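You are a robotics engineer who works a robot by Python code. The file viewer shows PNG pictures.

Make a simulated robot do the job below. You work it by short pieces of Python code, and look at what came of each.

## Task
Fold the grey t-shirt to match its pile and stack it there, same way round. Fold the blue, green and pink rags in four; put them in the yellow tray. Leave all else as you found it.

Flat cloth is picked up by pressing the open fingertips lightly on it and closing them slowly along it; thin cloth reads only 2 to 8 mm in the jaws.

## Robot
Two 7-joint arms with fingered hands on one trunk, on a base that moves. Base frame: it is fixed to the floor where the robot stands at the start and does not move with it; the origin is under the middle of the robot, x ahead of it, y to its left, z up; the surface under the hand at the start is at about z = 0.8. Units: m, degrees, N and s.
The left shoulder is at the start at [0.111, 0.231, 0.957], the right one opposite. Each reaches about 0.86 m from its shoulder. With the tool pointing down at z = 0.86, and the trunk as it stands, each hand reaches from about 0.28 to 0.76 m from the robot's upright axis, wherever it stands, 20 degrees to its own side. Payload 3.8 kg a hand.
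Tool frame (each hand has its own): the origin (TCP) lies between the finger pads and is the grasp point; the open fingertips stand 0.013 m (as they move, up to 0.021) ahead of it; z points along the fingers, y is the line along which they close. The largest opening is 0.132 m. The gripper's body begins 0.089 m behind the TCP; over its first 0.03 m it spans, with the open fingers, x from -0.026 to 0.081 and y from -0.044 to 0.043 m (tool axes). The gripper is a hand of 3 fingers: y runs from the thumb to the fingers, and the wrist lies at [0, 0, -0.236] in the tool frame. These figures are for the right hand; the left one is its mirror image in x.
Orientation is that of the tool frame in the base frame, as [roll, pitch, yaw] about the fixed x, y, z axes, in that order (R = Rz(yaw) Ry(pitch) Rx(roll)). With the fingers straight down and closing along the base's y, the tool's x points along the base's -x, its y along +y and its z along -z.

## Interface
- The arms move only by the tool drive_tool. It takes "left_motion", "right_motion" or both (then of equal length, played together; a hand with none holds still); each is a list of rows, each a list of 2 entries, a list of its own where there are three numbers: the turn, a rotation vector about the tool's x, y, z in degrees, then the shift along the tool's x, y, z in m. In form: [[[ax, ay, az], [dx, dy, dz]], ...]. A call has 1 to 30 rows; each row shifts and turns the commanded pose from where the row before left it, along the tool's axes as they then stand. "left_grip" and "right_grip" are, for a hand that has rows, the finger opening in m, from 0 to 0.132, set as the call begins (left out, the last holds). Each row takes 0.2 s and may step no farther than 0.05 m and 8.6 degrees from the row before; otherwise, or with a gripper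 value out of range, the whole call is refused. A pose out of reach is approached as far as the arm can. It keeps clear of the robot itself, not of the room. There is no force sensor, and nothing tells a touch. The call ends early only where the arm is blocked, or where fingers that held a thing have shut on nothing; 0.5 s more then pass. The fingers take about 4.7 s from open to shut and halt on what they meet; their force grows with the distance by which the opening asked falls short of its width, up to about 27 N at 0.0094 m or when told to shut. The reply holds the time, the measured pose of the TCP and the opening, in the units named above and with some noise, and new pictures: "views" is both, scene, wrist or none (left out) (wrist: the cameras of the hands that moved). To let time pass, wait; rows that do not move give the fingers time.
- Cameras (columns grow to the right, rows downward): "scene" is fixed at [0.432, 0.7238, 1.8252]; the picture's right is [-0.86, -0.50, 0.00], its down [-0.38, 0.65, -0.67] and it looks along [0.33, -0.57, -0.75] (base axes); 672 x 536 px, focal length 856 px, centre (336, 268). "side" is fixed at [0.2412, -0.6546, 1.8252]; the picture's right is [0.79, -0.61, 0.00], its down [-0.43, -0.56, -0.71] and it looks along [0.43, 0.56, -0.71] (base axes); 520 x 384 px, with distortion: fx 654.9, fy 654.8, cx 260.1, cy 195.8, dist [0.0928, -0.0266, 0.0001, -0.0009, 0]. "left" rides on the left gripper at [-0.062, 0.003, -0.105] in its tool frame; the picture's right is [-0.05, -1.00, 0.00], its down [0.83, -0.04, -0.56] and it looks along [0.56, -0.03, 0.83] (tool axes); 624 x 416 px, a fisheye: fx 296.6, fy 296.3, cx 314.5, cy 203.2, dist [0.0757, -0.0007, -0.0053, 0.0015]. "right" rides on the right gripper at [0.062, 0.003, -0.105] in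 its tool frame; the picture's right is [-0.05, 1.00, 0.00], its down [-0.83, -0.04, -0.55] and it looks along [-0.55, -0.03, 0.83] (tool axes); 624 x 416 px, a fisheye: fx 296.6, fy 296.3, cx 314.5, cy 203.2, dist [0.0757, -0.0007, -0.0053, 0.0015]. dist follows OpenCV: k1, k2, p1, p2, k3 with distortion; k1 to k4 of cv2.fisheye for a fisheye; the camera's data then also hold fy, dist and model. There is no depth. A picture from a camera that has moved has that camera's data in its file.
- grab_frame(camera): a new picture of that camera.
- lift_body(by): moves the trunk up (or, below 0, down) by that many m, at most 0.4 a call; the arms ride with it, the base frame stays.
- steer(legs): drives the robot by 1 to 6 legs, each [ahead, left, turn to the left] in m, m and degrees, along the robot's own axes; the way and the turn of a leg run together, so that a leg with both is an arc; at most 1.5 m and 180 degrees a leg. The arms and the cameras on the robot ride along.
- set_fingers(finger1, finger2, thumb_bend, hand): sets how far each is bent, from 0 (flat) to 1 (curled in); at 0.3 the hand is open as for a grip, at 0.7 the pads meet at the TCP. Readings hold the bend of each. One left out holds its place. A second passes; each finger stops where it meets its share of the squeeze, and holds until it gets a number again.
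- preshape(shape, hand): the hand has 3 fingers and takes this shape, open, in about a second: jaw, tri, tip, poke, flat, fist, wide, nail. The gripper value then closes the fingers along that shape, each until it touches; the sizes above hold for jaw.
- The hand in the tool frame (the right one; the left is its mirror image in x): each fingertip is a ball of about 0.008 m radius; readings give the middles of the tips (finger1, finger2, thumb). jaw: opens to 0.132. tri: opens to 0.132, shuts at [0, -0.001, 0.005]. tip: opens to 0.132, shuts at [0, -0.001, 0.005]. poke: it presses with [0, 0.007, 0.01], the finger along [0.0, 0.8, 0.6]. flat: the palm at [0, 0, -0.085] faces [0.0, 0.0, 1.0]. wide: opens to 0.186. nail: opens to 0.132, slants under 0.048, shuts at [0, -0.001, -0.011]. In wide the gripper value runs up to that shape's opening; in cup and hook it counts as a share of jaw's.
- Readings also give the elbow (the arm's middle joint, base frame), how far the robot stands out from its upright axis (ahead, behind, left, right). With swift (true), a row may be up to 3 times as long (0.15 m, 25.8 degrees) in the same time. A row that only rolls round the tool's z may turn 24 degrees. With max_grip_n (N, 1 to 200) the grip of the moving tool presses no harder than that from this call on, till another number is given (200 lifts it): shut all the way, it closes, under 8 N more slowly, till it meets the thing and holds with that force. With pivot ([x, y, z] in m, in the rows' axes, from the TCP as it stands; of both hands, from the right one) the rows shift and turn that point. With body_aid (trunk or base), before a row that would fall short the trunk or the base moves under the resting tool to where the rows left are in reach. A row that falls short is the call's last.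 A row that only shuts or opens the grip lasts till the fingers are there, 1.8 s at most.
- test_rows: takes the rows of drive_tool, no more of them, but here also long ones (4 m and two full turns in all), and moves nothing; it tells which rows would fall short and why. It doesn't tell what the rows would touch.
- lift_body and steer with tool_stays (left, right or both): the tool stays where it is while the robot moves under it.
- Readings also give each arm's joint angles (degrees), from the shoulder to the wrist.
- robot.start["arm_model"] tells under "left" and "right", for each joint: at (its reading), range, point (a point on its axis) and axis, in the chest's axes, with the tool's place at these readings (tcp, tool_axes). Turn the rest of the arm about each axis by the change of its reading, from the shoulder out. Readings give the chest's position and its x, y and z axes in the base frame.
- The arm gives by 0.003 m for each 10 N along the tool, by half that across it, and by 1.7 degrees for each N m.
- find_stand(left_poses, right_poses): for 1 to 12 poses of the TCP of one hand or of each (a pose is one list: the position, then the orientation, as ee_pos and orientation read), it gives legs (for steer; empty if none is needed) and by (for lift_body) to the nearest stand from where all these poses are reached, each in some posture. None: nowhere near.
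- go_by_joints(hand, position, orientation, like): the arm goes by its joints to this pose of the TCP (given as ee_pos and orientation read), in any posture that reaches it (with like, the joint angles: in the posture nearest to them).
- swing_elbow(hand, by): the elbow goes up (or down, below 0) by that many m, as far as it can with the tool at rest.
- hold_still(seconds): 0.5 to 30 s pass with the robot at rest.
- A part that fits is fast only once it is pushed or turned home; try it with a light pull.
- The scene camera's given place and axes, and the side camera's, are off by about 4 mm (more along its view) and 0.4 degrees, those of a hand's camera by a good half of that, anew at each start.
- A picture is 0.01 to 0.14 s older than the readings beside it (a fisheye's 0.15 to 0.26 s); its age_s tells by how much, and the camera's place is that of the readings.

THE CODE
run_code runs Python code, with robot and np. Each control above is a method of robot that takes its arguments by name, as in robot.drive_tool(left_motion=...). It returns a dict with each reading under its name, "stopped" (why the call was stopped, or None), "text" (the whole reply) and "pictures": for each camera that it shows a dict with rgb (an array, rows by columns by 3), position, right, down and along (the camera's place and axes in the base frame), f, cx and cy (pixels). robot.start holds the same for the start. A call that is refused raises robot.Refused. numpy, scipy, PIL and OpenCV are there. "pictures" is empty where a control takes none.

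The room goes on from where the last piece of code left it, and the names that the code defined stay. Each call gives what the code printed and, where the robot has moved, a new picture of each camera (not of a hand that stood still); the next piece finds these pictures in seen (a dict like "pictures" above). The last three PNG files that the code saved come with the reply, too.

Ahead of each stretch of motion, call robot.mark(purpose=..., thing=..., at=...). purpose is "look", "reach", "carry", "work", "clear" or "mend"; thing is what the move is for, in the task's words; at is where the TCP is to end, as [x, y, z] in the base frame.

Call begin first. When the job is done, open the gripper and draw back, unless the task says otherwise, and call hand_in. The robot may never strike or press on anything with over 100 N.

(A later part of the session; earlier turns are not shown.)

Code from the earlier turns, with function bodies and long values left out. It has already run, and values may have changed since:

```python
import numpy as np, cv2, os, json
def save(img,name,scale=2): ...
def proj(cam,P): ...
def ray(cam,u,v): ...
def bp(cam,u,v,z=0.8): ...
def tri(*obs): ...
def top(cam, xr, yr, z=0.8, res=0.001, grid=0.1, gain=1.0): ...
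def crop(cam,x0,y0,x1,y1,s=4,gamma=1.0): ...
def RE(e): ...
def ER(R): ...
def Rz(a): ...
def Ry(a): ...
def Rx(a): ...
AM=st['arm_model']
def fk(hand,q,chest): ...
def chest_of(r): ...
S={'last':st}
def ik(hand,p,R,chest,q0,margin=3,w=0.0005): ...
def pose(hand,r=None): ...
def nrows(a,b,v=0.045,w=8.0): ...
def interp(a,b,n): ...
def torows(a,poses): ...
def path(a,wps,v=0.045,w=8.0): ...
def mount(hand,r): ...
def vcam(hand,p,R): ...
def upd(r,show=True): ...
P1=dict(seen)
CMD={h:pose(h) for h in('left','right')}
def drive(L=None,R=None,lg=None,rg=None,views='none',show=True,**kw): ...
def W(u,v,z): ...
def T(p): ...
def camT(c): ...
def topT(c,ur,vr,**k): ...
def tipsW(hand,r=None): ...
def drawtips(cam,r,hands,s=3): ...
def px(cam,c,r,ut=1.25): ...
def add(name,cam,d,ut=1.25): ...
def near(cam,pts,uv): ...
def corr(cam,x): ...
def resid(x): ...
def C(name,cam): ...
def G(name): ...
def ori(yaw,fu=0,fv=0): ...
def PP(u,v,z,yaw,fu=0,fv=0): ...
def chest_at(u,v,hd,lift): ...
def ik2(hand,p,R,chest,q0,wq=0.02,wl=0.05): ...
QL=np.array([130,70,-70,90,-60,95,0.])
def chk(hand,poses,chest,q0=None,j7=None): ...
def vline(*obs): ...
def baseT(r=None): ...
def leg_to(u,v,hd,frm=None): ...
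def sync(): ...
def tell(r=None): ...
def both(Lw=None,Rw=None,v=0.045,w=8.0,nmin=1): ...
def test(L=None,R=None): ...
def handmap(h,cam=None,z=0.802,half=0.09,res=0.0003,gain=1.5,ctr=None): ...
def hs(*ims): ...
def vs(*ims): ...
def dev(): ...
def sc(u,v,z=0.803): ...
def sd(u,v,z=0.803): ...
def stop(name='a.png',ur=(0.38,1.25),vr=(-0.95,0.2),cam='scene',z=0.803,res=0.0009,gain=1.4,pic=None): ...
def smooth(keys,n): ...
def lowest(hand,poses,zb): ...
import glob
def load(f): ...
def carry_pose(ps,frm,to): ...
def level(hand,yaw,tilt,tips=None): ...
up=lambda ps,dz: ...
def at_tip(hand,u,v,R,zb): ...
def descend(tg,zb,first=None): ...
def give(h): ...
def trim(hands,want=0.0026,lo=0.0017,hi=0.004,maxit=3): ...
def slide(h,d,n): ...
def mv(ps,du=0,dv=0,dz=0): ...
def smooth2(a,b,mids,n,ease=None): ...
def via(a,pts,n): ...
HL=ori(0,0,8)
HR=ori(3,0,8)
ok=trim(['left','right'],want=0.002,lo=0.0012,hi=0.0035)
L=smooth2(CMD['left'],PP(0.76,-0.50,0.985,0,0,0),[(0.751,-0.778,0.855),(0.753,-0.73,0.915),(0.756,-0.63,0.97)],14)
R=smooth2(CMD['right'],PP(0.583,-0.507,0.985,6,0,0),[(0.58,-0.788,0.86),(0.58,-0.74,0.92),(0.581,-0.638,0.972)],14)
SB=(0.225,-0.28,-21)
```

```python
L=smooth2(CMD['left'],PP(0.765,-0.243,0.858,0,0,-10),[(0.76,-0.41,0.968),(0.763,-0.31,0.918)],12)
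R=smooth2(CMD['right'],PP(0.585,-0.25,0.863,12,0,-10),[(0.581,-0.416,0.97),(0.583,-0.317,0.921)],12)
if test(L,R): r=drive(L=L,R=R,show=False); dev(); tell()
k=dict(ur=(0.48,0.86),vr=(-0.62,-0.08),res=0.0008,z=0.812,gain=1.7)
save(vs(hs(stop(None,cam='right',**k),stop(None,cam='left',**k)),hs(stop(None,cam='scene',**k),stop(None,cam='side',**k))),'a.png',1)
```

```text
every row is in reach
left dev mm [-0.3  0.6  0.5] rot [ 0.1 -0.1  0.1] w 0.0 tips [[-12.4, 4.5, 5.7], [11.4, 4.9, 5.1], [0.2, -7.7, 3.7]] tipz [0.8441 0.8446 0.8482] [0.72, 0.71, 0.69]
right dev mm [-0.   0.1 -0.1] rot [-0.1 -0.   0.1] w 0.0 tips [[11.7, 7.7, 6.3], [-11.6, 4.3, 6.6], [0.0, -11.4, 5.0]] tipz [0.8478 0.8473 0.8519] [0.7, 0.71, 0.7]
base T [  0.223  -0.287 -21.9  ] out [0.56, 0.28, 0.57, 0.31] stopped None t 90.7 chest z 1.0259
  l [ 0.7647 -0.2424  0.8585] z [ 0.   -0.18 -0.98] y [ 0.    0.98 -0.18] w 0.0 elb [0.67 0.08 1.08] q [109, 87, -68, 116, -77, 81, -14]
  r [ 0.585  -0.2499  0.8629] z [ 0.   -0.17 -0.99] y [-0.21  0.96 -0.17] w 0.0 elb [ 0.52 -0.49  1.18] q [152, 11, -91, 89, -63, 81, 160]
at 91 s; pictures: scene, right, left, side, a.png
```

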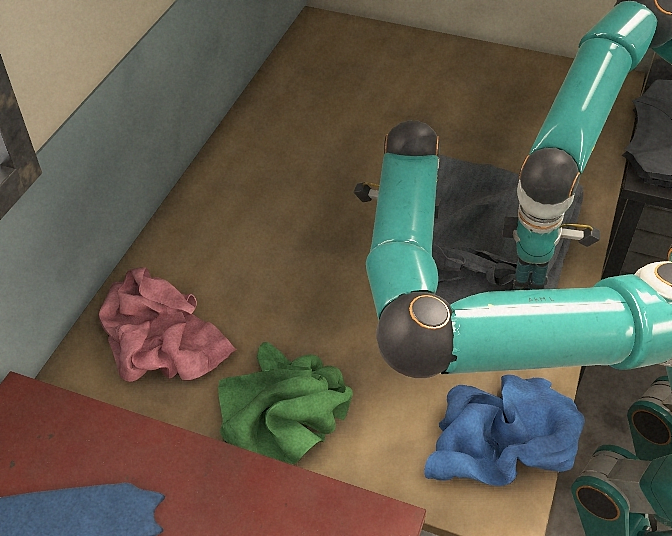

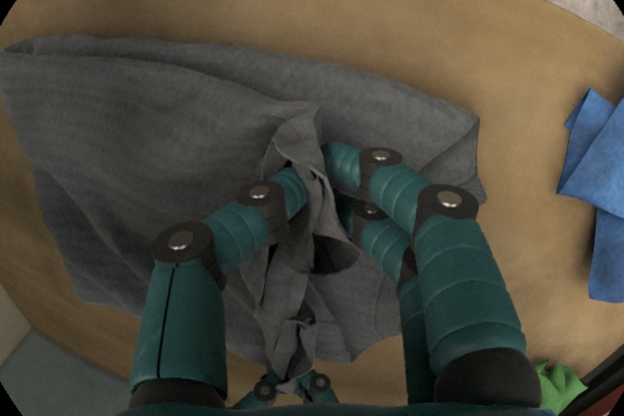

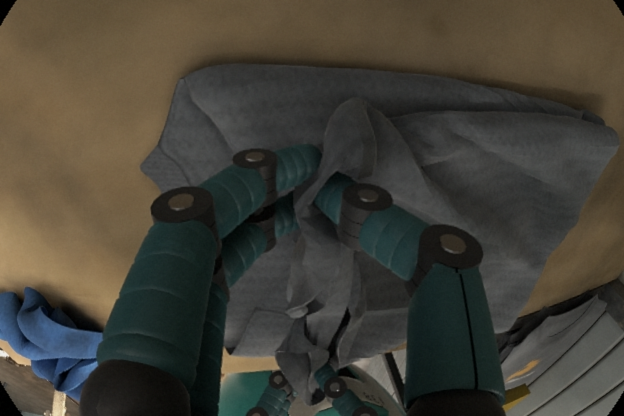

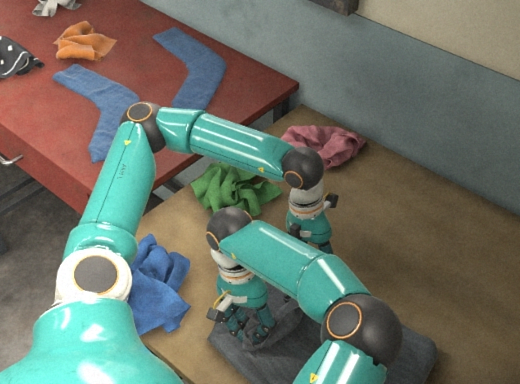

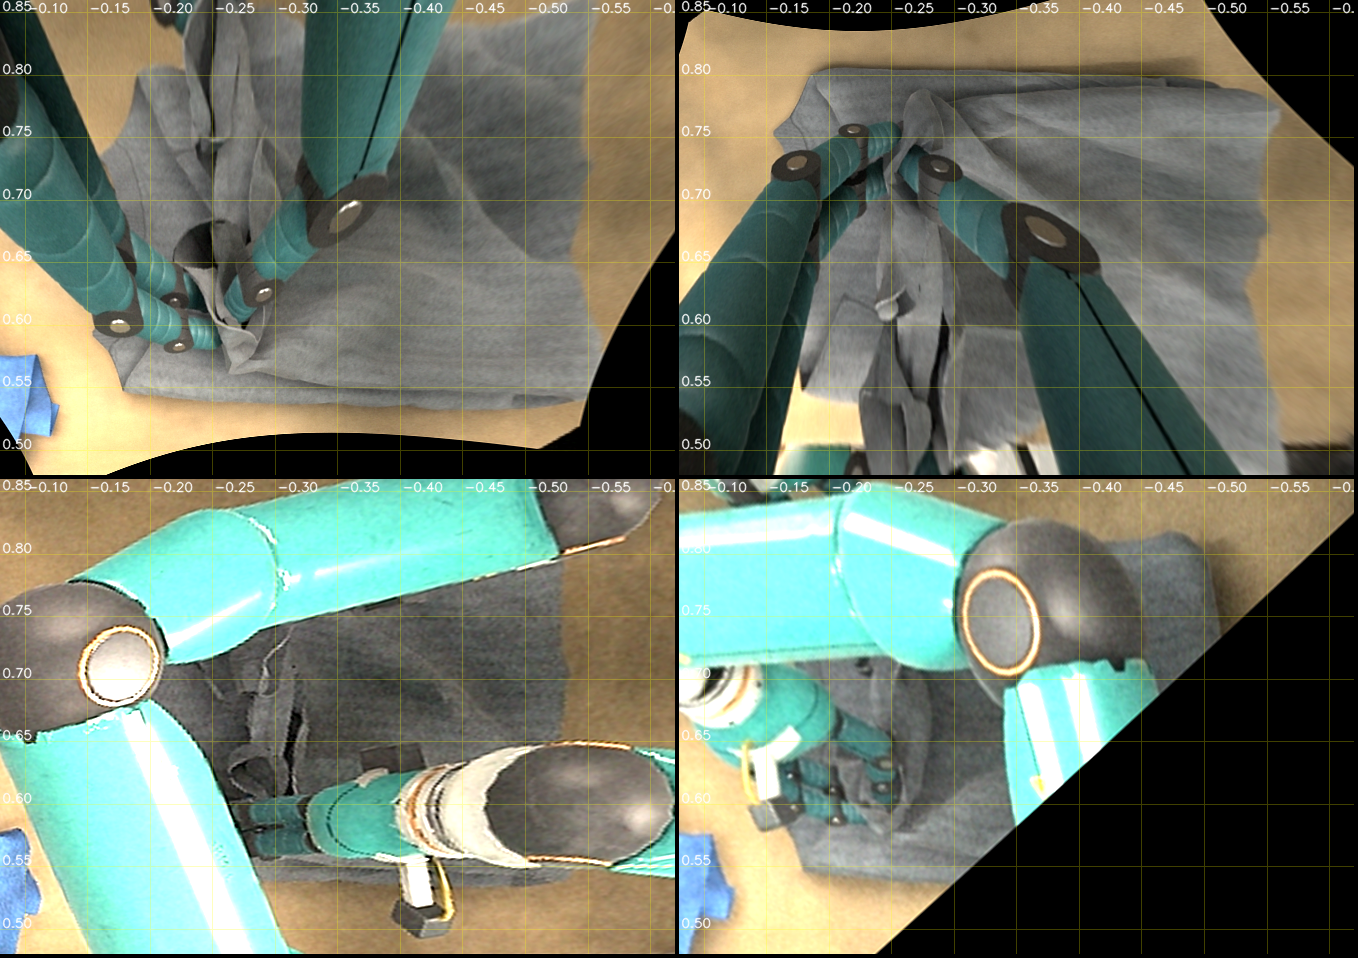

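```python
m=both([PP(0.768,-0.213,0.841,0,0,0)],[PP(0.583,-0.218,0.846,14,0,0)],v=0.012,w=4)
r=drive(**m,show=False); dev()
robot.mark(purpose='clear',thing='grey t-shirt (hem)',at=W(0.768,-0.13,0.85).round(3).tolist())
r=drive(L=[CMD['left']],R=[CMD['right']],lg=0.035,rg=0.035,show=False); tell()
pl=robot.grab_frame(camera='left')['pictures']['left']; pr=robot.grab_frame(camera='right')['pictures']['right']
save(hs(handmap('left',pl,z=0.82,half=0.12,res=0.0004,gain=2),handmap('right',pr,z=0.822,half=0.12,res=0.0004,gain=1.6)),'b.png',1)
```

```text
left dev mm [-0.1 -0.2  0.2] rot [-0.  0.  0.] w 0.0 tips [[-12.4, 4.5, 5.7], [12.5, 4.9, 6.2], [0.2, -7.7, 3.7]] tipz [0.8275 0.827  0.8295] [0.72, 0.71, 0.69]
right dev mm [0.4 0.1 0.4] rot [-0.1  0.2  0. ] w 0.0 tips [[11.7, 7.7, 6.3], [-11.6, 4.3, 6.6], [0.3, -9.9, 4.3]] tipz [0.8322 0.8318 0.8341] [0.7, 0.71, 0.7]
base T [  0.223  -0.287 -21.9  ] out [0.56, 0.28, 0.56, 0.31] stopped None t 93.9 chest z 1.0259
  l [ 0.7677 -0.2131  0.8412] z [ 0.  0. -1.] y [0. 1. 0.] w 0.036 elb [0.67 0.07 1.08] q [110, 85, -70, 115, -81, 89, -12]
  r [ 0.5835 -0.2179  0.8466] z [-0.  0. -1.] y [-0.24  0.97  0.  ] w 0.0338 elb [ 0.53 -0.5   1.16] q [148, 12, -90, 92, -66, 72, 160]
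at 94 s; pictures: scene, right, left, side, b.png
```

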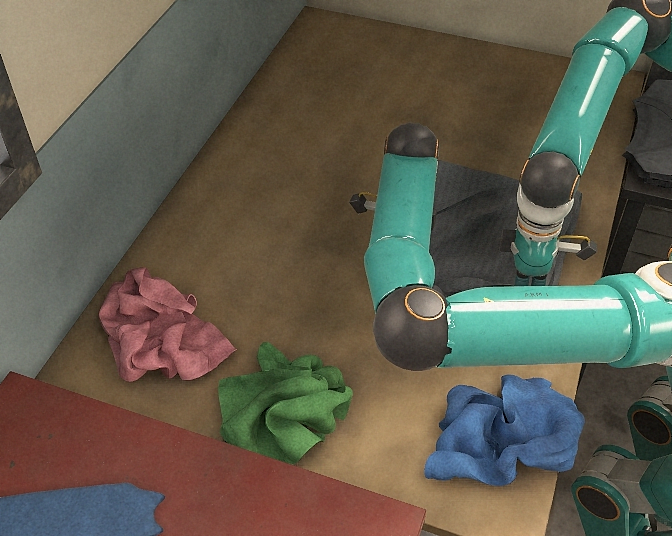

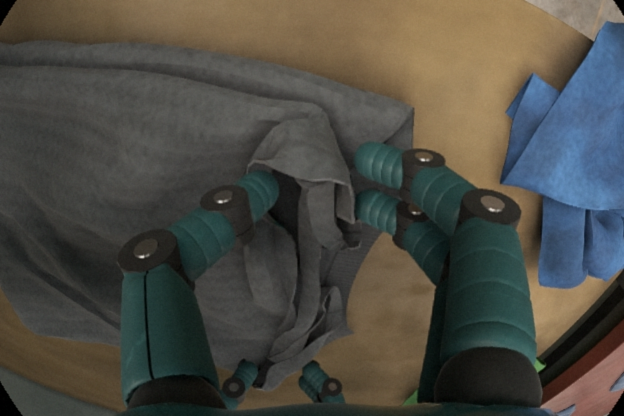

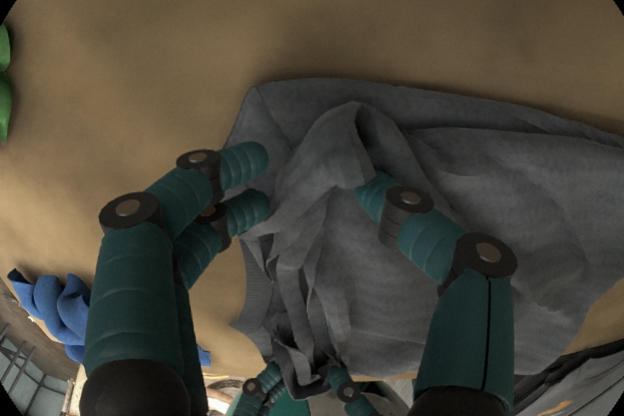

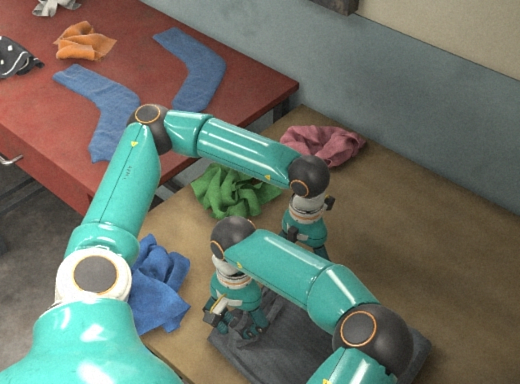

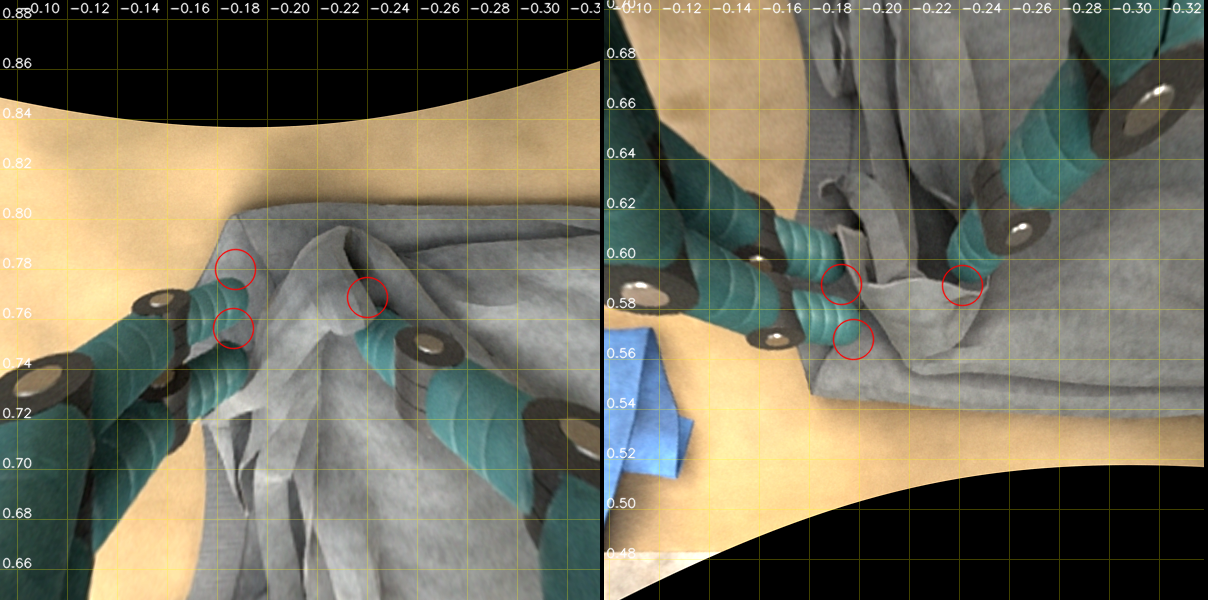

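```python
L=smooth([(0.768,-0.213,0.841,0,0,0),(0.774,-0.19,0.84,0,0,7),(0.782,-0.16,0.84,0,0,14),(0.788,-0.128,0.845,0,0,18)],8)
R=smooth([(0.583,-0.218,0.846,14,0,0),(0.576,-0.193,0.845,15,0,7),(0.568,-0.163,0.845,16,0,14),(0.562,-0.13,0.85,16,0,18)],8)
L=lowest('left',L,[0.826,0.824,0.823,0.823,0.823,0.823,0.824,0.828]); R=lowest('right',R,[0.831,0.829,0.828,0.828,0.828,0.828,0.829,0.833])
L+=[mv(L[-1],0,0,0.02),mv(L[-1],0,-0.01,0.05)]; R+=[mv(R[-1],0,0,0.02),mv(R[-1],0,-0.01,0.05)]
if test(L,R): r=drive(L=L,R=R,show=False); dev(); tell()
k=dict(ur=(0.48,0.86),vr=(-0.62,-0.08),res=0.0008,z=0.818,gain=1.7)
save(vs(hs(stop(None,cam='right',**k),stop(None,cam='left',**k)),hs(stop(None,cam='scene',**k),stop(None,cam='side',**k))),'a.png',1)
```

```text
every row is in reach
left dev mm [-0.3  0.6  0.5] rot [ 0.2 -0.   0.1] w 0.036 tips [[-12.2, 25.7, 4.7], [11.5, 26.4, 5.1], [-1.1, -27.0, 4.3]] tipz [0.8943 0.8941 0.8786] [0.59, 0.59, 0.59]
right dev mm [0.2 0.5 0.8] rot [0.1 0.1 0.1] w 0.0348 tips [[12.1, 24.7, 4.2], [-11.9, 24.7, 4.8], [-0.3, -26.9, 4.2]] tipz [0.8961 0.8975 0.8819] [0.59, 0.6, 0.6]
base T [  0.223  -0.287 -21.9  ] out [0.57, 0.28, 0.56, 0.31] stopped None t 97.3 chest z 1.0248
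  l [ 0.7877 -0.1374  0.8989] z [ 0.    0.31 -0.95] y [0.   0.95 0.31] w 0.036 elb [0.67 0.07 1.1 ] q [118, 85, -74, 108, -82, 110, -18]
  r [ 0.5622 -0.1395  0.9018] z [-0.    0.31 -0.95] y [-0.27  0.92  0.29] w 0.0348 elb [ 0.53 -0.51  1.16] q [148, 13, -81, 93, -66, 63, 162]
at 97 s; pictures: scene, right, left, side, a.png
```

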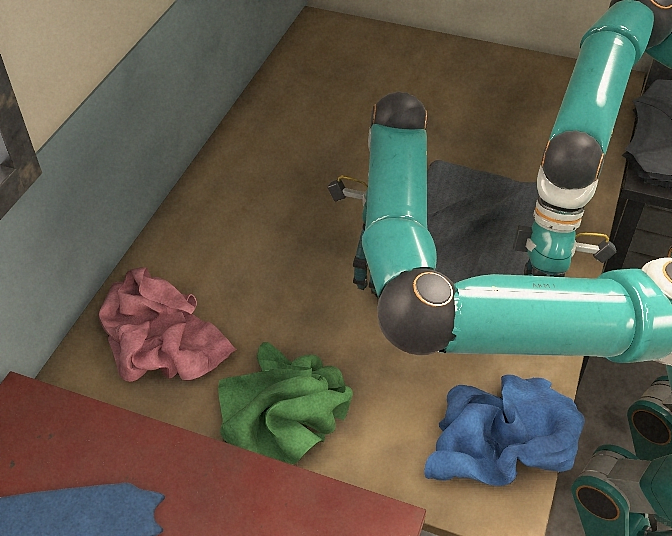

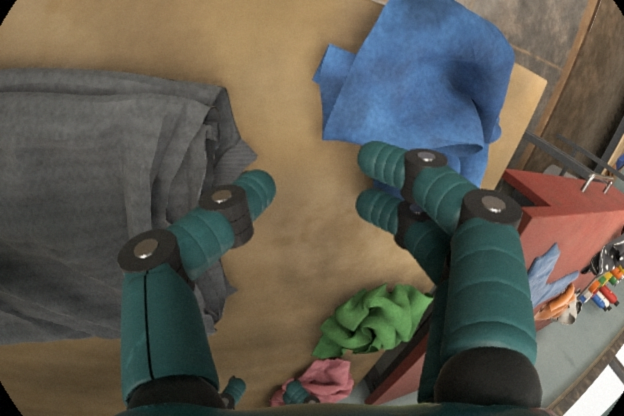

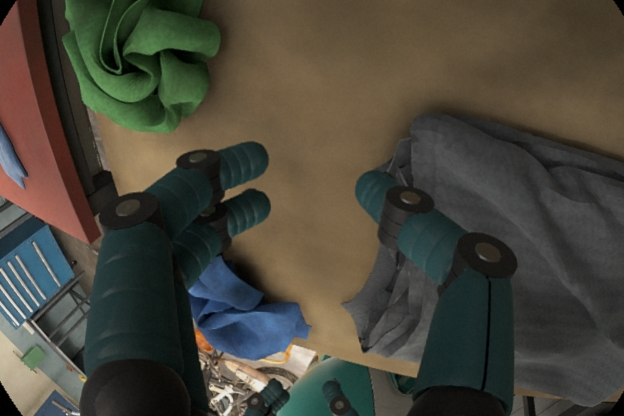

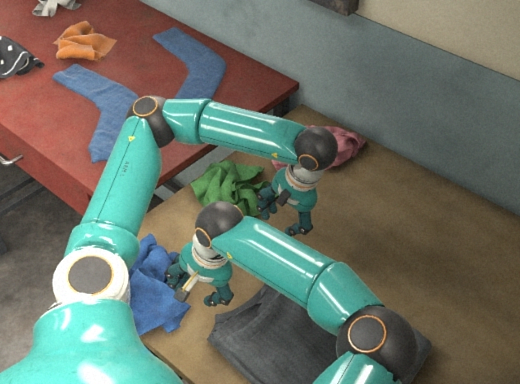

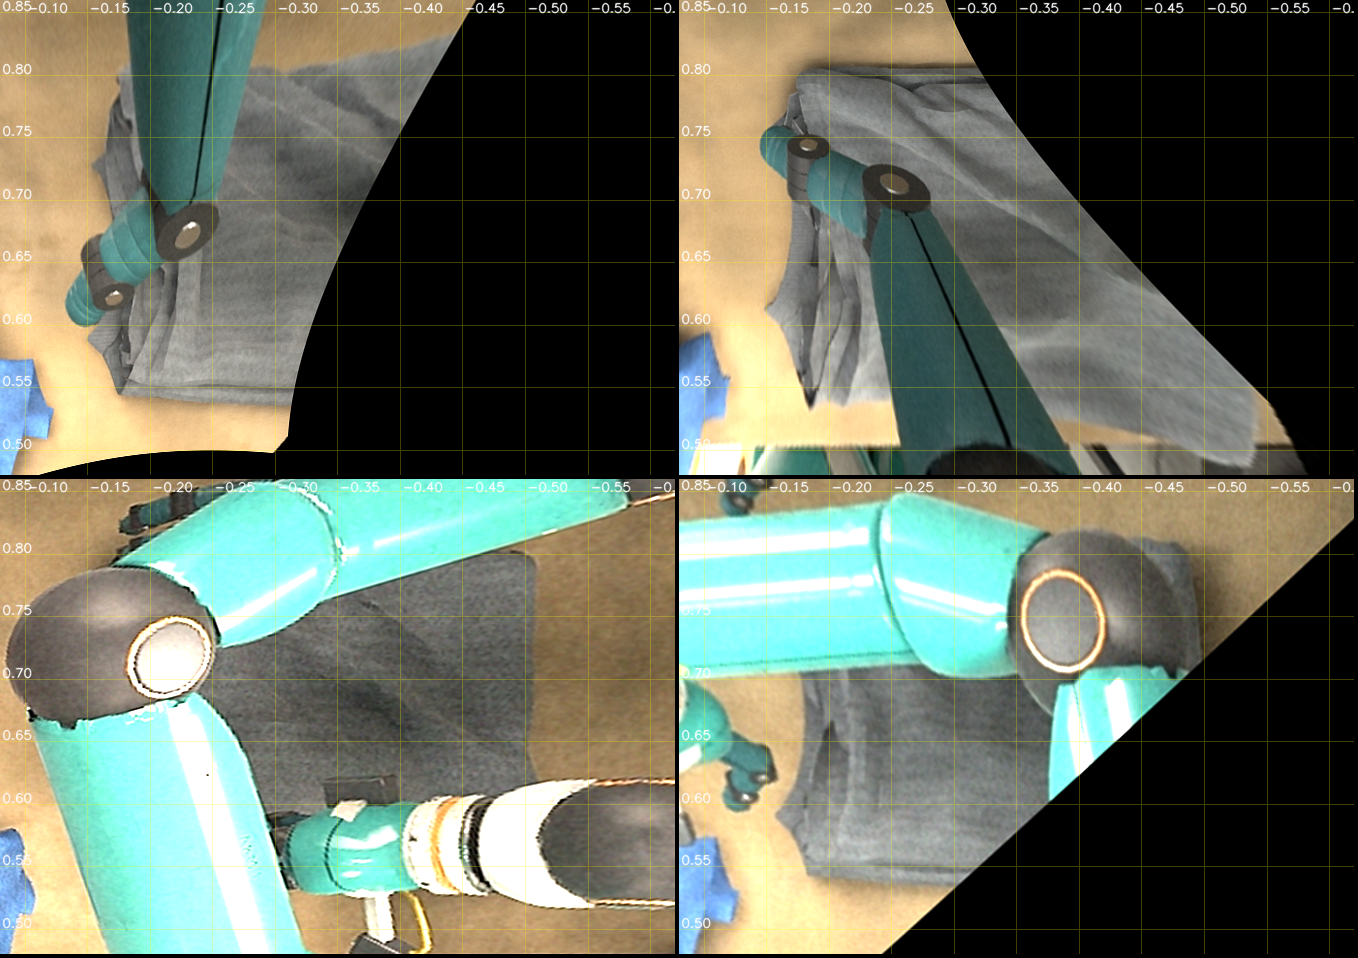

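```python
cl=C('left',P1['left'])
for nm,uv in dict(orange1=(290,248),orange2=(327,240),orange3=(289,300),pot=(193,298),rag=(227,303),plate=(378,237)).items(): print(nm,T(bp(cl,*uv,0.0)).round(2))
a=C('left',load('pics/016_left.json'))
print('orange',T(tri((cl,291,247),(a,230,255))[0]),T(tri((cl,286,285),(a,218,290))[0]))
cr=C('right',load(sorted(glob.glob('pics/*right.json'))[0]))
for f in sorted(glob.glob('pics/*right.json')):
    j=json.load(open(f))
    if abs(j['position'][2]-1.05)<0.02 and T(j['position'])[1]<-0.6: print(f,T(j['position']))
def evalpath(hand,poses,ch,q0):
    q=np.array(q0,float); worst=0; elb=[]; qs=[]
    for p,R in poses:
        q,e,er,pts=ik2(hand,p,R,ch,q); 
        worst=max(worst,e*1000+er); elb.append(T(pts[3])); qs.append(q)
        d=np.linalg.norm(pts[5]-pts[1])
        if d>0.61: worst=max(worst,(d-0.61)*1000+2)
    qs=np.array(qs); rg=np.array(AM[hand]['range']); marg=np.minimum(qs-rg[:,0],rg[:,1]-qs).min(0)
    return worst,np.array(elb),marg
for u,v,hd in[(-0.1,-0.28,-40),(-0.1,-0.25,-25),(-0.15,-0.28,-30),(-0.05,-0.25,-40),(0.0,-0.25,-50),(-0.1,-0.30,-55)]:
    ch=chest_at(u,v,hd,0.23); out=[]
    for h,vv,yaw,j7 in[('left',-0.625,90,90),('right',-0.81,270,-130)]:
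        ps=[PP(0.46,vv,1.21,yaw,35,-10),PP(0.40,vv,1.12,yaw,30,-10),PP(0.28,vv,0.99,yaw,25,-8),PP(0.16,vv,0.885,yaw,20,-5)]
        w,elb,mg=evalpath(h,ps,ch,np.r_[QL[:6],j7]); out.append((round(w,1),elb[:,1].min().round(2),mg.round(0).astype(int).tolist()))
    print(u,v,hd,out)
```

```text
orange1 [-0.59  0.39  0.  ]
orange2 [-0.55  0.18  0.  ]
orange3 [-1.06  0.48  0.  ]
pot [-1.    1.17  0.  ]
rag [-1.07  0.93  0.  ]
plate [-0.57 -0.11  0.  ]
orange [-0.60671196  0.39262036 -0.02947282] [-0.74817993  0.4418323   0.12300337]
pics/016_right.json [ 0.45067729 -0.71972389  1.0547    ]
pics/095_right.json [ 0.67239057 -0.74676685  1.0398    ]
pics/096_right.json [ 0.67239057 -0.74676685  1.0398    ]
pics/100_right.json [ 0.5862794  -0.69085874  1.0353    ]
pics/101_right.json [ 0.5862794  -0.69085874  1.0353    ]
-0.1 -0.28 -40 [(np.float64(0.0), np.float64(-0.41), [36, 36, 50, 50, 67, 29, 27]), (np.float64(29.7), np.float64(-0.82), [47, 59, 51, 38, 65, 50, 1])]
-0.1 -0.25 -25 [(np.float64(14.8), np.float64(-0.35), [34, 15, 53, 9, 69, 33, 46]), (np.float64(17.8), np.float64(-0.8), [50, 49, 57, 30, 66, 47, 1])]
-0.15 -0.28 -30 [(np.float64(2.9), np.float64(-0.36), [38, 30, 51, 31, 66, 34, 41]), (np.float64(29.2), np.float64(-0.83), [48, 66, 53, 37, 64, 49, 1])]
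-0.05 -0.25 -40 [(np.float64(0.0), np.float64(-0.4), [33, 26, 50, 57, 71, 27, 28]), (np.float64(25.1), np.float64(-0.78), [48, 64, 54, 35, 68, 50, 1])]
0.0 -0.25 -50 [(np.float64(0.0), np.float64(-0.45), [30, 29, 47, 46, 74, 22, 16]), (np.float64(28.0), np.float64(-0.76), [47, 62, 26, 36, 74, 51, 1])]
-0.1 -0.3 -55 [(np.float64(0.0), np.float64(-0.47), [35, 54, 48, 30, 63, 22, 13]), (np.float64(51.6), np.float64(-0.8), [43, 39, 52, 37, 70, 56, 1])]
at 97 s; pictures: none, as the robot has not moved
```

```python
for u,v,hd in[(-0.07,-0.26,-38),(-0.04,-0.26,-38)]:
    ch=chest_at(u,v,hd,0.23); out=[]
    for h,vv,yaw,j7,fv in[('left',-0.616,90,90,-10),('right',-0.82,90,0,-20)]:
        ps=[PP(0.46,vv,1.21,yaw,30,fv),PP(0.40,vv,1.12,yaw,28,fv),PP(0.28,vv,0.99,yaw,24,fv),PP(0.16,vv,0.885,yaw,20,fv)]
        w,elb,mg=evalpath(h,ps,ch,np.r_[QL[:6],j7]); out.append((round(w,1),elb[:,1].min().round(2),mg.round(0).astype(int).tolist()))
    print(u,v,hd,out)
FL=ori(0,0,20); FR=ori(0,0,20)
robot.mark(purpose='reach',thing='folded grey t-shirt (its fold edge)',at=W(0.77,-0.48,0.825).round(3).tolist())
m=both([(W(0.77,-0.485,0.885),FL)],[(W(0.567,-0.485,0.89),FR)])
if test(**m):
    r=drive(**m,lg=0.05,rg=0.05,show=False); tell()
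    pl=robot.grab_frame(camera='left')['pictures']['left']; pr=robot.grab_frame(camera='right')['pictures']['right']
    save(hs(handmap('left',pl,z=0.812,gain=2),handmap('right',pr,z=0.816,gain=1.6)),'b.png',1)
    save(stop(None,ur=(0.45,0.9),vr=(-0.6,-0.05),res=0.0006,z=0.818),'a.png',1)
```

```text
-0.07 -0.26 -38 [(np.float64(0.0), np.float64(-0.39), [35, 31, 52, 52, 61, 28, 23]), (np.float64(9.3), np.float64(-0.8), [44, 53, 59, 24, 41, 43, 139])]
-0.04 -0.26 -38 [(np.float64(0.0), np.float64(-0.4), [33, 27, 52, 51, 62, 27, 20]), (np.float64(0.0), np.float64(-0.8), [45, 62, 60, 22, 39, 42, 139])]
every row is in reach
base T [  0.223  -0.287 -21.9  ] out [0.68, 0.28, 0.31, 0.49] stopped None t 99.6 chest z 1.0266
  l [ 0.7702 -0.4847  0.8847] z [-0.    0.34 -0.94] y [0.   0.94 0.34] w 0.0495 elb [ 0.65 -0.29  1.1 ] q [136, 20, -94, 43, -74, 107, -18]
  r [ 0.5666 -0.4847  0.8901] z [ 0.    0.34 -0.94] y [0.   0.94 0.34] w 0.0495 elb [ 0.38 -0.8   1.13] q [130, 72, -83, 124, -62, 68, 145]
at 100 s; pictures: scene, right, left, side, b.png, a.png
```

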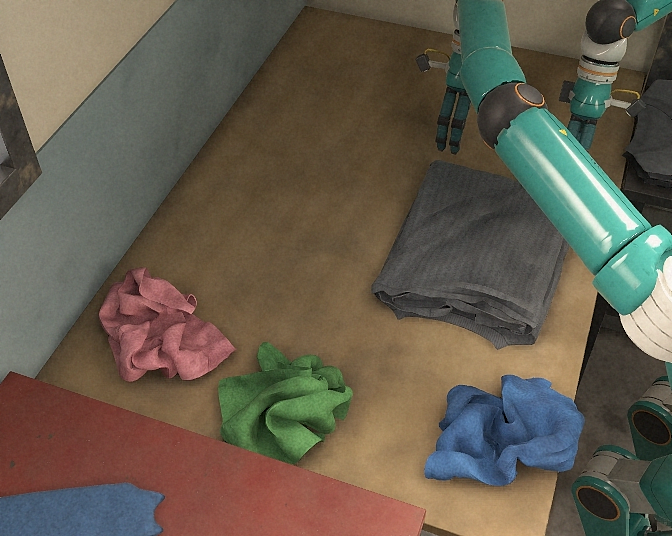

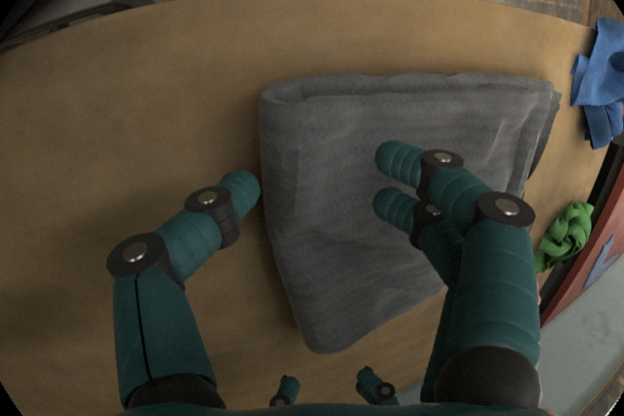

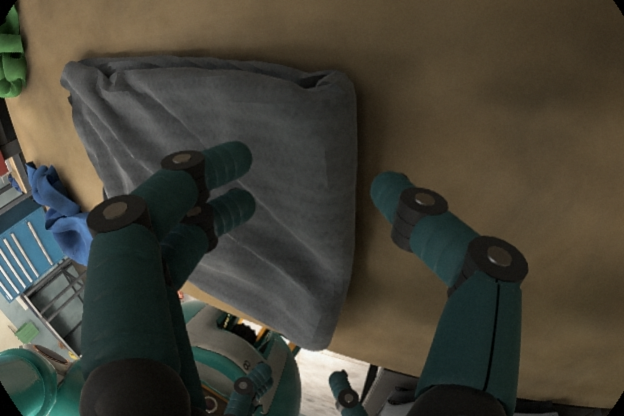

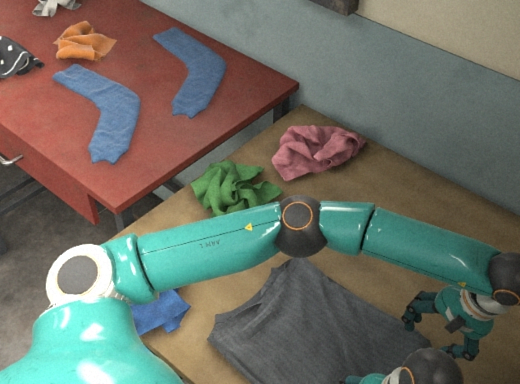

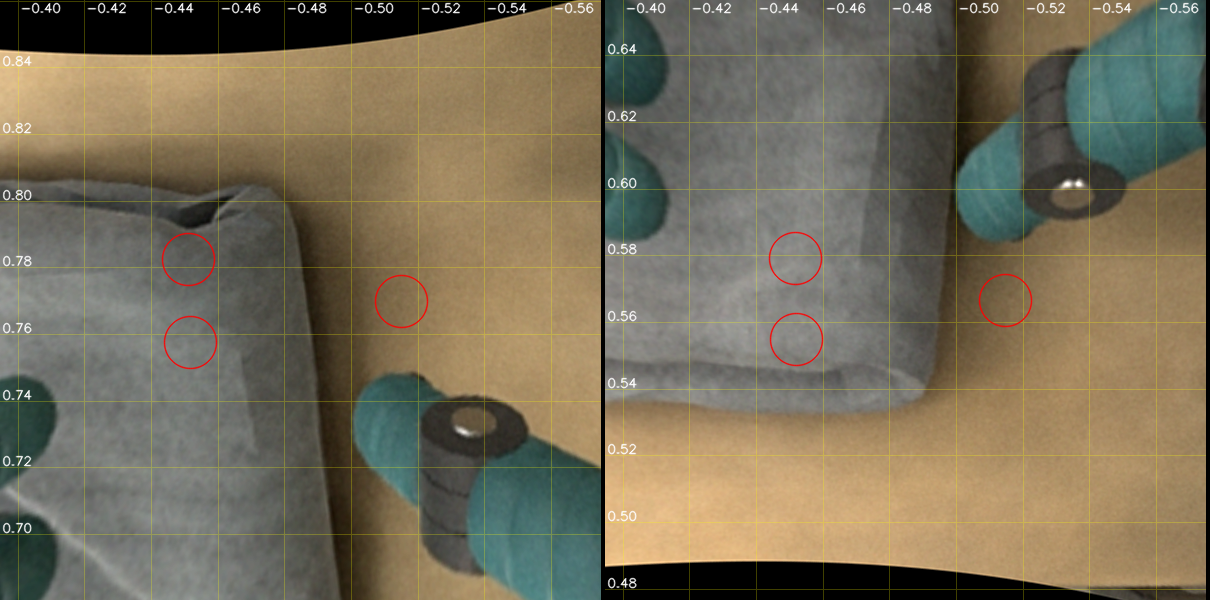

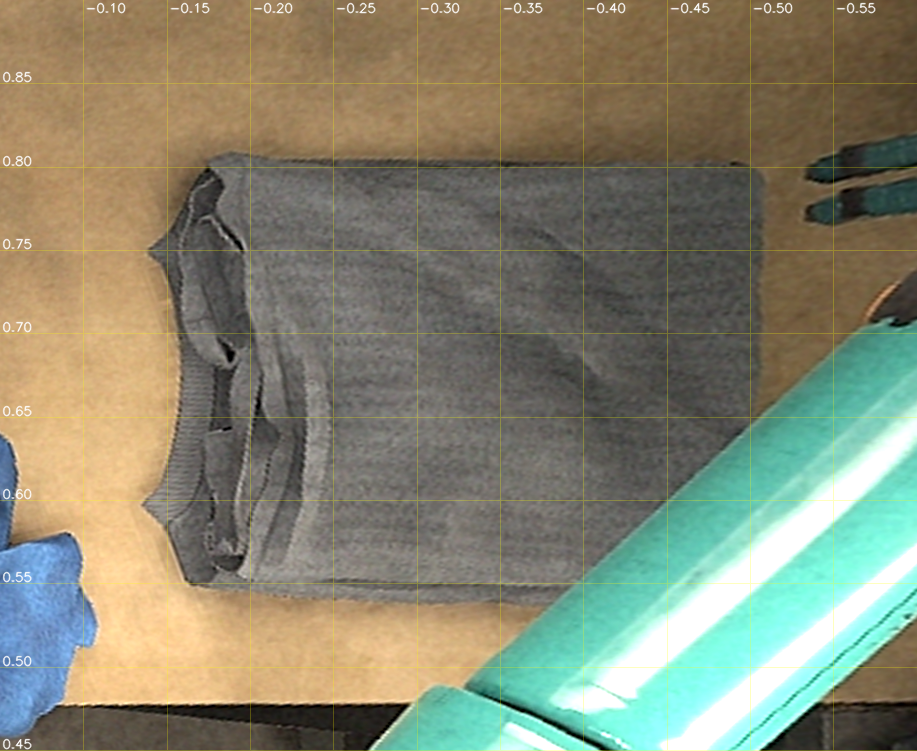

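```python
eL=at_tip('left',0.768,-0.464,FL,0.795); eR=at_tip('right',0.568,-0.472,FR,0.802)
L=[mv(eL,0,-0.016,0.045),mv(eL,0,-0.012,0.022),mv(eL,0,-0.008,0.008),mv(eL,0,-0.004,0.002),eL]
R=[mv(eR,0,-0.012,0.045),mv(eR,0,-0.012,0.022),mv(eR,0,-0.008,0.008),mv(eR,0,-0.004,0.002),eR]
r=drive(L=L,R=R,show=False); dev()
pl=robot.grab_frame(camera='left')['pictures']['left']; pr=robot.grab_frame(camera='right')['pictures']['right']
save(hs(crop(pl,150,20,470,300,2,0.7),crop(pr,150,20,470,300,2,0.7)),'a.png',1)
if give('left')>0.0005 and give('right')>0.0003 and max(give('left'),give('right'))<0.004:
    L=[mv(eL,0,0.006*k/8,-0.005*k/8) for k in range(1,9)]; R=[mv(eR,0,0.006*k/8,-0.005*k/8) for k in range(1,9)]
    r=drive(L=L+[L[-1]]*3,R=R+[R[-1]]*3,lg=0.0,rg=0.0,show=False); dev(); print(r['stopped'])
```

```text
left dev mm [ 0.3 -0.6  1.5] rot [0.3 0.1 0. ] w 0.0495 tips [[-12.1, 33.5, 5.3], [12.7, 33.3, 4.9], [0.4, -34.0, 4.3]] tipz [0.8185 0.8188 0.7967] [0.55, 0.55, 0.55]
right dev mm [-0.5 -0.4  1.5] rot [ 0.4 -0.1  0.1] w 0.05 tips [[11.8, 32.7, 5.1], [-12.4, 33.2, 5.1], [0.2, -33.7, 4.1]] tipz [0.825  0.8253 0.8037] [0.55, 0.55, 0.55]
left dev mm [-0.3 -1.5  4.1] rot [0.2 0.1 0. ] w 0.004 tips [[-12.4, 11.6, 5.0], [11.9, 10.3, 6.4], [0.2, -11.2, 3.8]] tipz [0.809  0.8073 0.8024] [0.67, 0.69, 0.68]
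right dev mm [-0.1 -0.8  3. ] rot [ 0.  -0.2  0. ] w 0.0015 tips [[11.5, 9.1, 5.9], [-12.2, 10.6, 6.4], [0.2, -10.9, 3.8]] tipz [0.8129 0.8131 0.8081] [0.69, 0.69, 0.69]
None
at 106 s; pictures: scene, right, left, side, a.png
```

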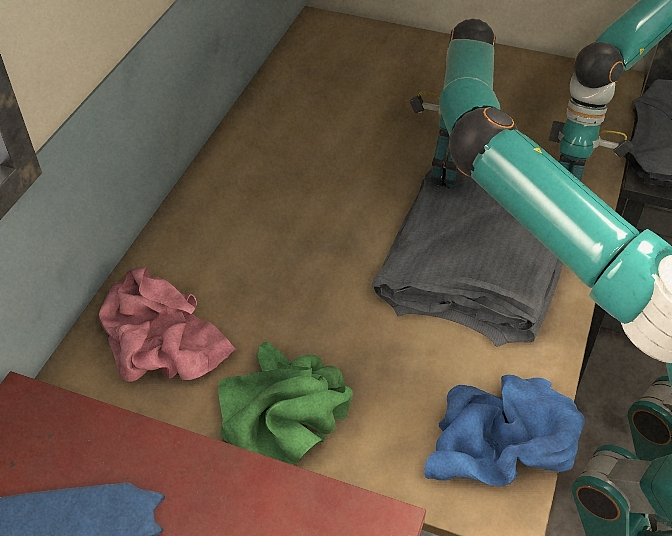

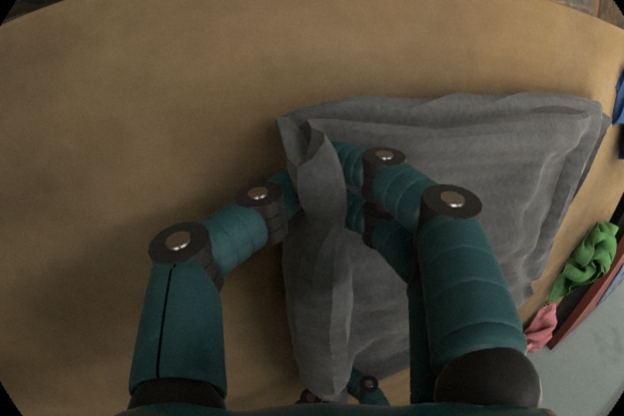

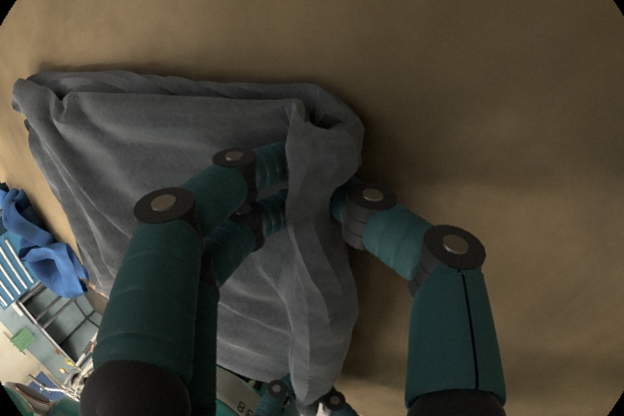

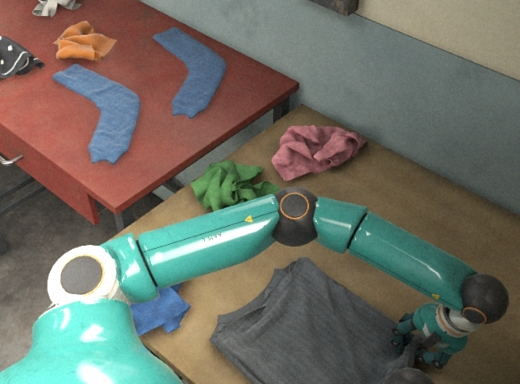

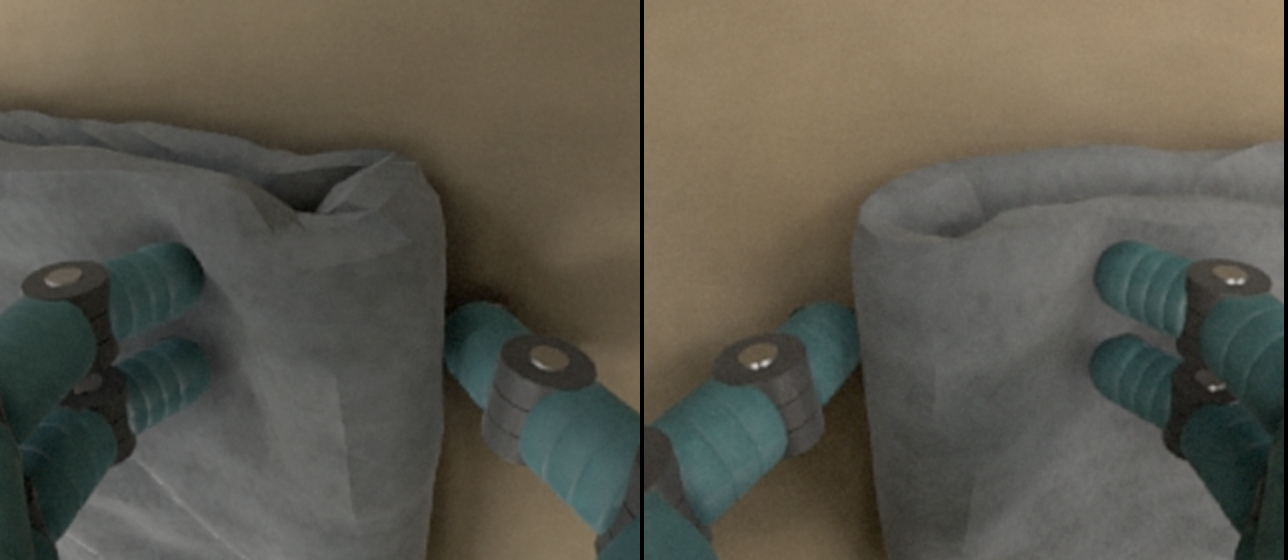

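```python
robot.mark(purpose='carry',thing='folded grey t-shirt (onto its pile)',at=W(0.16,-0.616,0.885).round(3).tolist())
L=smooth2(CMD['left'],PP(0.768,-0.40,0.94,0,0,8),[(0.768,-0.45,0.85),(0.768,-0.43,0.895)],7)
R=smooth2(CMD['right'],PP(0.568,-0.408,0.946,0,0,8),[(0.568,-0.458,0.856),(0.568,-0.438,0.901)],7)
if test(L,R):
    r=drive(L=L,R=R,show=False); dev()
    r=upd(robot.lift_body(by=0.145),False); tell(); sync()
```

```text
every row is in reach
left dev mm [-0.2  0.3  0.3] rot [-0.   0.1  0.1] w 0.0037 tips [[-12.4, 11.6, 5.0], [11.9, 10.3, 6.4], [-0.6, -9.7, 3.4]] tipz [0.9289 0.9274 0.9276] [0.67, 0.69, 0.69]
right dev mm [-0.6  0.8  0.3] rot [ 0.1 -0.   0. ] w 0.0015 tips [[11.5, 9.1, 5.9], [-12.2, 10.6, 6.4], [0.2, -10.9, 3.8]] tipz [0.9337 0.9334 0.933 ] [0.69, 0.69, 0.69]
base T [  0.223  -0.287 -21.9  ] out [0.64, 0.28, 0.33, 0.37] stopped None t 110.2 chest z 1.1759
  l [ 0.7703 -0.4012  1.0822] z [ 0.    0.14 -0.99] y [0.   0.99 0.14] w 0.0037 elb [ 0.64 -0.16  1.28] q [111, 34, -78, 59, -79, 104, -20]
  r [ 0.5698 -0.409   1.0886] z [-0.    0.14 -0.99] y [0.   0.99 0.14] w 0.0015 elb [ 0.41 -0.69  1.32] q [117, 46, -78, 105, -63, 81, 152]
at 110 s; pictures: scene, right, left, side
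```

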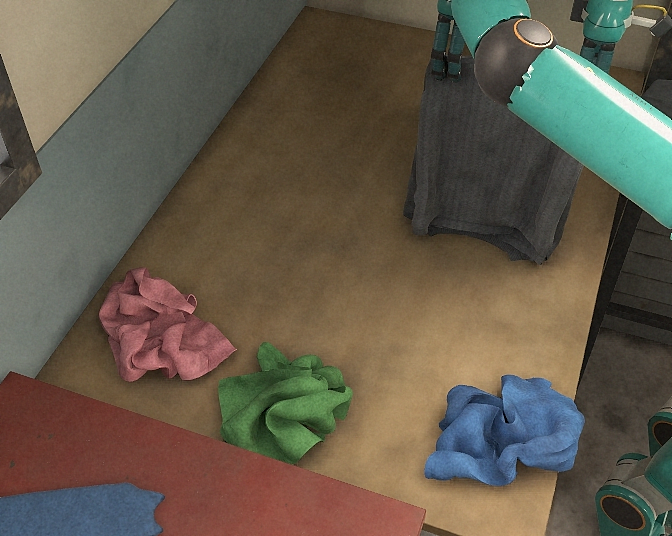

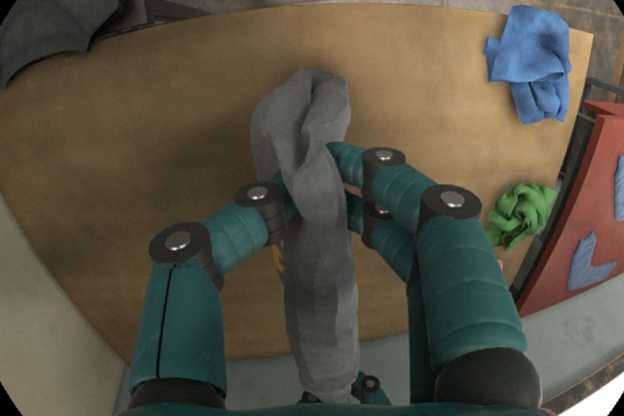

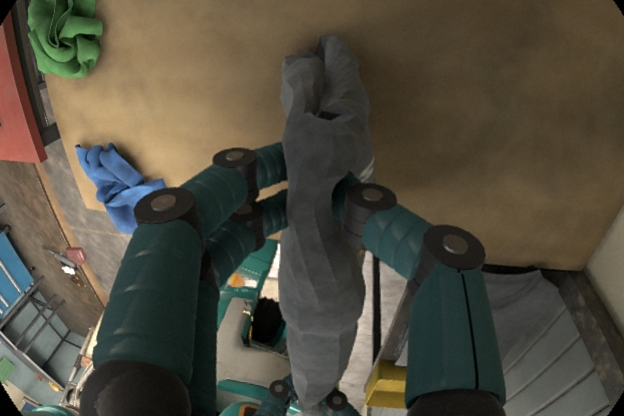

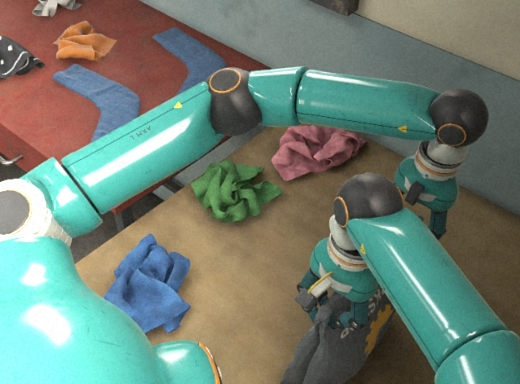

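```python
SC=(-0.04,-0.26,-38)
def pairpath(a,b,n,zk=None):
    """a,b: (poseL,poseR); the pair turns about the vertical, keeping its span"""
    def fr(x):
        c=(x[0][0]+x[1][0])/2; d=x[0][0]-x[1][0]; ps=np.degrees(np.arctan2(d[1],d[0])); F=Rz(ps)
        return c,ps,[(F.T@(p-c),F.T@R) for p,R in x]
    c0,p0,l0=fr(a); c1,p1,l1=fr(b); dp=(p1-p0+180)%360-180
    loc=[interp(l0[i],l1[i],n) for i in(0,1)]; out=[[],[]]
    for k in range(n):
        t=(k+1)/n; s=t if zk is None else zk[0](t); F=Rz(p0+dp*s); c=c0+(c1-c0)*s
        if zk is not None: c[2]=c0[2]+(c1[2]-c0[2])*zk[1](t)
        for i in(0,1): out[i].append((c+F@loc[i][k][0],F@loc[i][k][1]))
    return out
TL=PP(0.45,-0.618,1.21,90,28,-8); TR=PP(0.45,-0.818,1.214,90,28,-18)
b=baseT(); gl=carry_pose(TL,b,SC); gr=carry_pose(TR,b,SC); print(T(gl[0]),T(gr[0]))
ss=lambda t:t*t*(3-2*t)
L,R=pairpath((CMD['left'],CMD['right']),(gl,gr),26,(lambda t:ss(np.clip((t-0.08)/0.92,0,1))*0.6+0.4*t,lambda t:1-(1-min(1,t*2.2))**2))
print(max(np.linalg.norm(x[0]) for x in torows(CMD['left'],L)),max(np.linalg.norm(x[0]) for x in torows(CMD['right'],R)))
ch=chest_of(S['last'])
chk('left',L[2::3],ch,S['last']['left_joint angles']); chk('right',R[2::3],ch,S['last']['right_joint angles'])
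ok=test(L,R)
```

```text
[ 0.79330965 -0.4949918   1.21      ] [ 0.84877258 -0.68714763  1.214     ]
5.782961225877275 5.842245726602057
  l [ 0.777 -0.401  1.138] [124.  35. -98.  53. -58.  97. -23.] err 0.000 0.0 elbow [ 0.62 -0.17  1.34] wrist [ 0.78 -0.42  1.37] 
  l [ 0.787 -0.402  1.178] [ 129.   35. -103.   46.  -51.   98.  -19.] err 0.000 0.0 elbow [ 0.61 -0.17  1.36] wrist [ 0.79 -0.4   1.41] 
  l [ 0.797 -0.405  1.202] [ 130.   36. -103.   44.  -49.   96.   -8.] err 0.000 0.0 elbow [ 0.61 -0.16  1.37] wrist [ 0.8  -0.38  1.44] 
  l [ 0.803 -0.411  1.209] [ 130.   39. -101.   49.  -52.   91.   10.] err 0.000 0.0 elbow [ 0.61 -0.15  1.37] wrist [ 0.79 -0.37  1.44] 
  l [ 0.804 -0.423  1.209] [130.  41. -97.  56. -58.  86.  32.] err 0.000 0.0 elbow [ 0.61 -0.14  1.37] wrist [ 0.77 -0.38  1.44] 
  l [ 0.801 -0.442  1.21 ] [131.  40. -95.  61. -66.  84.  54.] err 0.000 0.0 elbow [ 0.61 -0.14  1.38] wrist [ 0.74 -0.4   1.43] 
  l [ 0.797 -0.464  1.21 ] [132.  36. -95.  60. -72.  84.  72.] err 0.000 0.0 elbow [ 0.6  -0.17  1.38] wrist [ 0.71 -0.44  1.43] 
  l [ 0.794 -0.485  1.21 ] [133.  29. -96.  56. -76.  86.  85.] err 0.000 0.0 elbow [ 0.59 -0.2   1.38] wrist [ 0.69 -0.48  1.42] 
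  r [ 0.578 -0.427  1.145] [132.  46. -90.  96. -50.  84. 136.] err 0.000 0.0 elbow [ 0.39 -0.66  1.39] wrist [ 0.59 -0.44  1.38] 
  r [ 0.594 -0.458  1.184] [138.  44. -96.  86. -47.  92. 119.] err 0.000 0.0 elbow [ 0.38 -0.64  1.41] wrist [ 0.61 -0.45  1.42] 
  r [ 0.622 -0.502  1.208] [ 140.   42. -101.   76.  -49.   97.   97.] err 0.000 0.0 elbow [ 0.38 -0.63  1.42] wrist [ 0.64 -0.47  1.44] 
  r [ 0.661 -0.551  1.215] [ 140.   40. -105.   68.  -55.   98.   73.] err 0.000 0.0 elbow [ 0.39 -0.62  1.41] wrist [ 0.66 -0.5   1.45] 
  r [ 0.707 -0.598  1.215] [ 136.   39. -105.   60.  -64.   95.   50.] err 0.000 0.0 elbow [ 0.4  -0.62  1.4 ] wrist [ 0.68 -0.54  1.44] 
  r [ 0.756 -0.637  1.214] [ 131.   38. -102.   52.  -72.   89.   29.] err 0.000 0.0 elbow [ 0.42 -0.63  1.37] wrist [ 0.7  -0.57  1.44] 
  r [ 0.801 -0.664  1.214] [126.  37. -96.  43. -77.  83.   9.] err 0.000 0.0 elbow [ 0.43 -0.63  1.35] wrist [ 0.72 -0.61  1.43] 
  r [ 0.835 -0.681  1.214] [122.  35. -90.  36. -80.  77.  -6.] err 0.000 0.0 elbow [ 0.44 -0.64  1.33] wrist [ 0.72 -0.64  1.42] 
every row is in reach
at 111 s; pictures: scene, side
```

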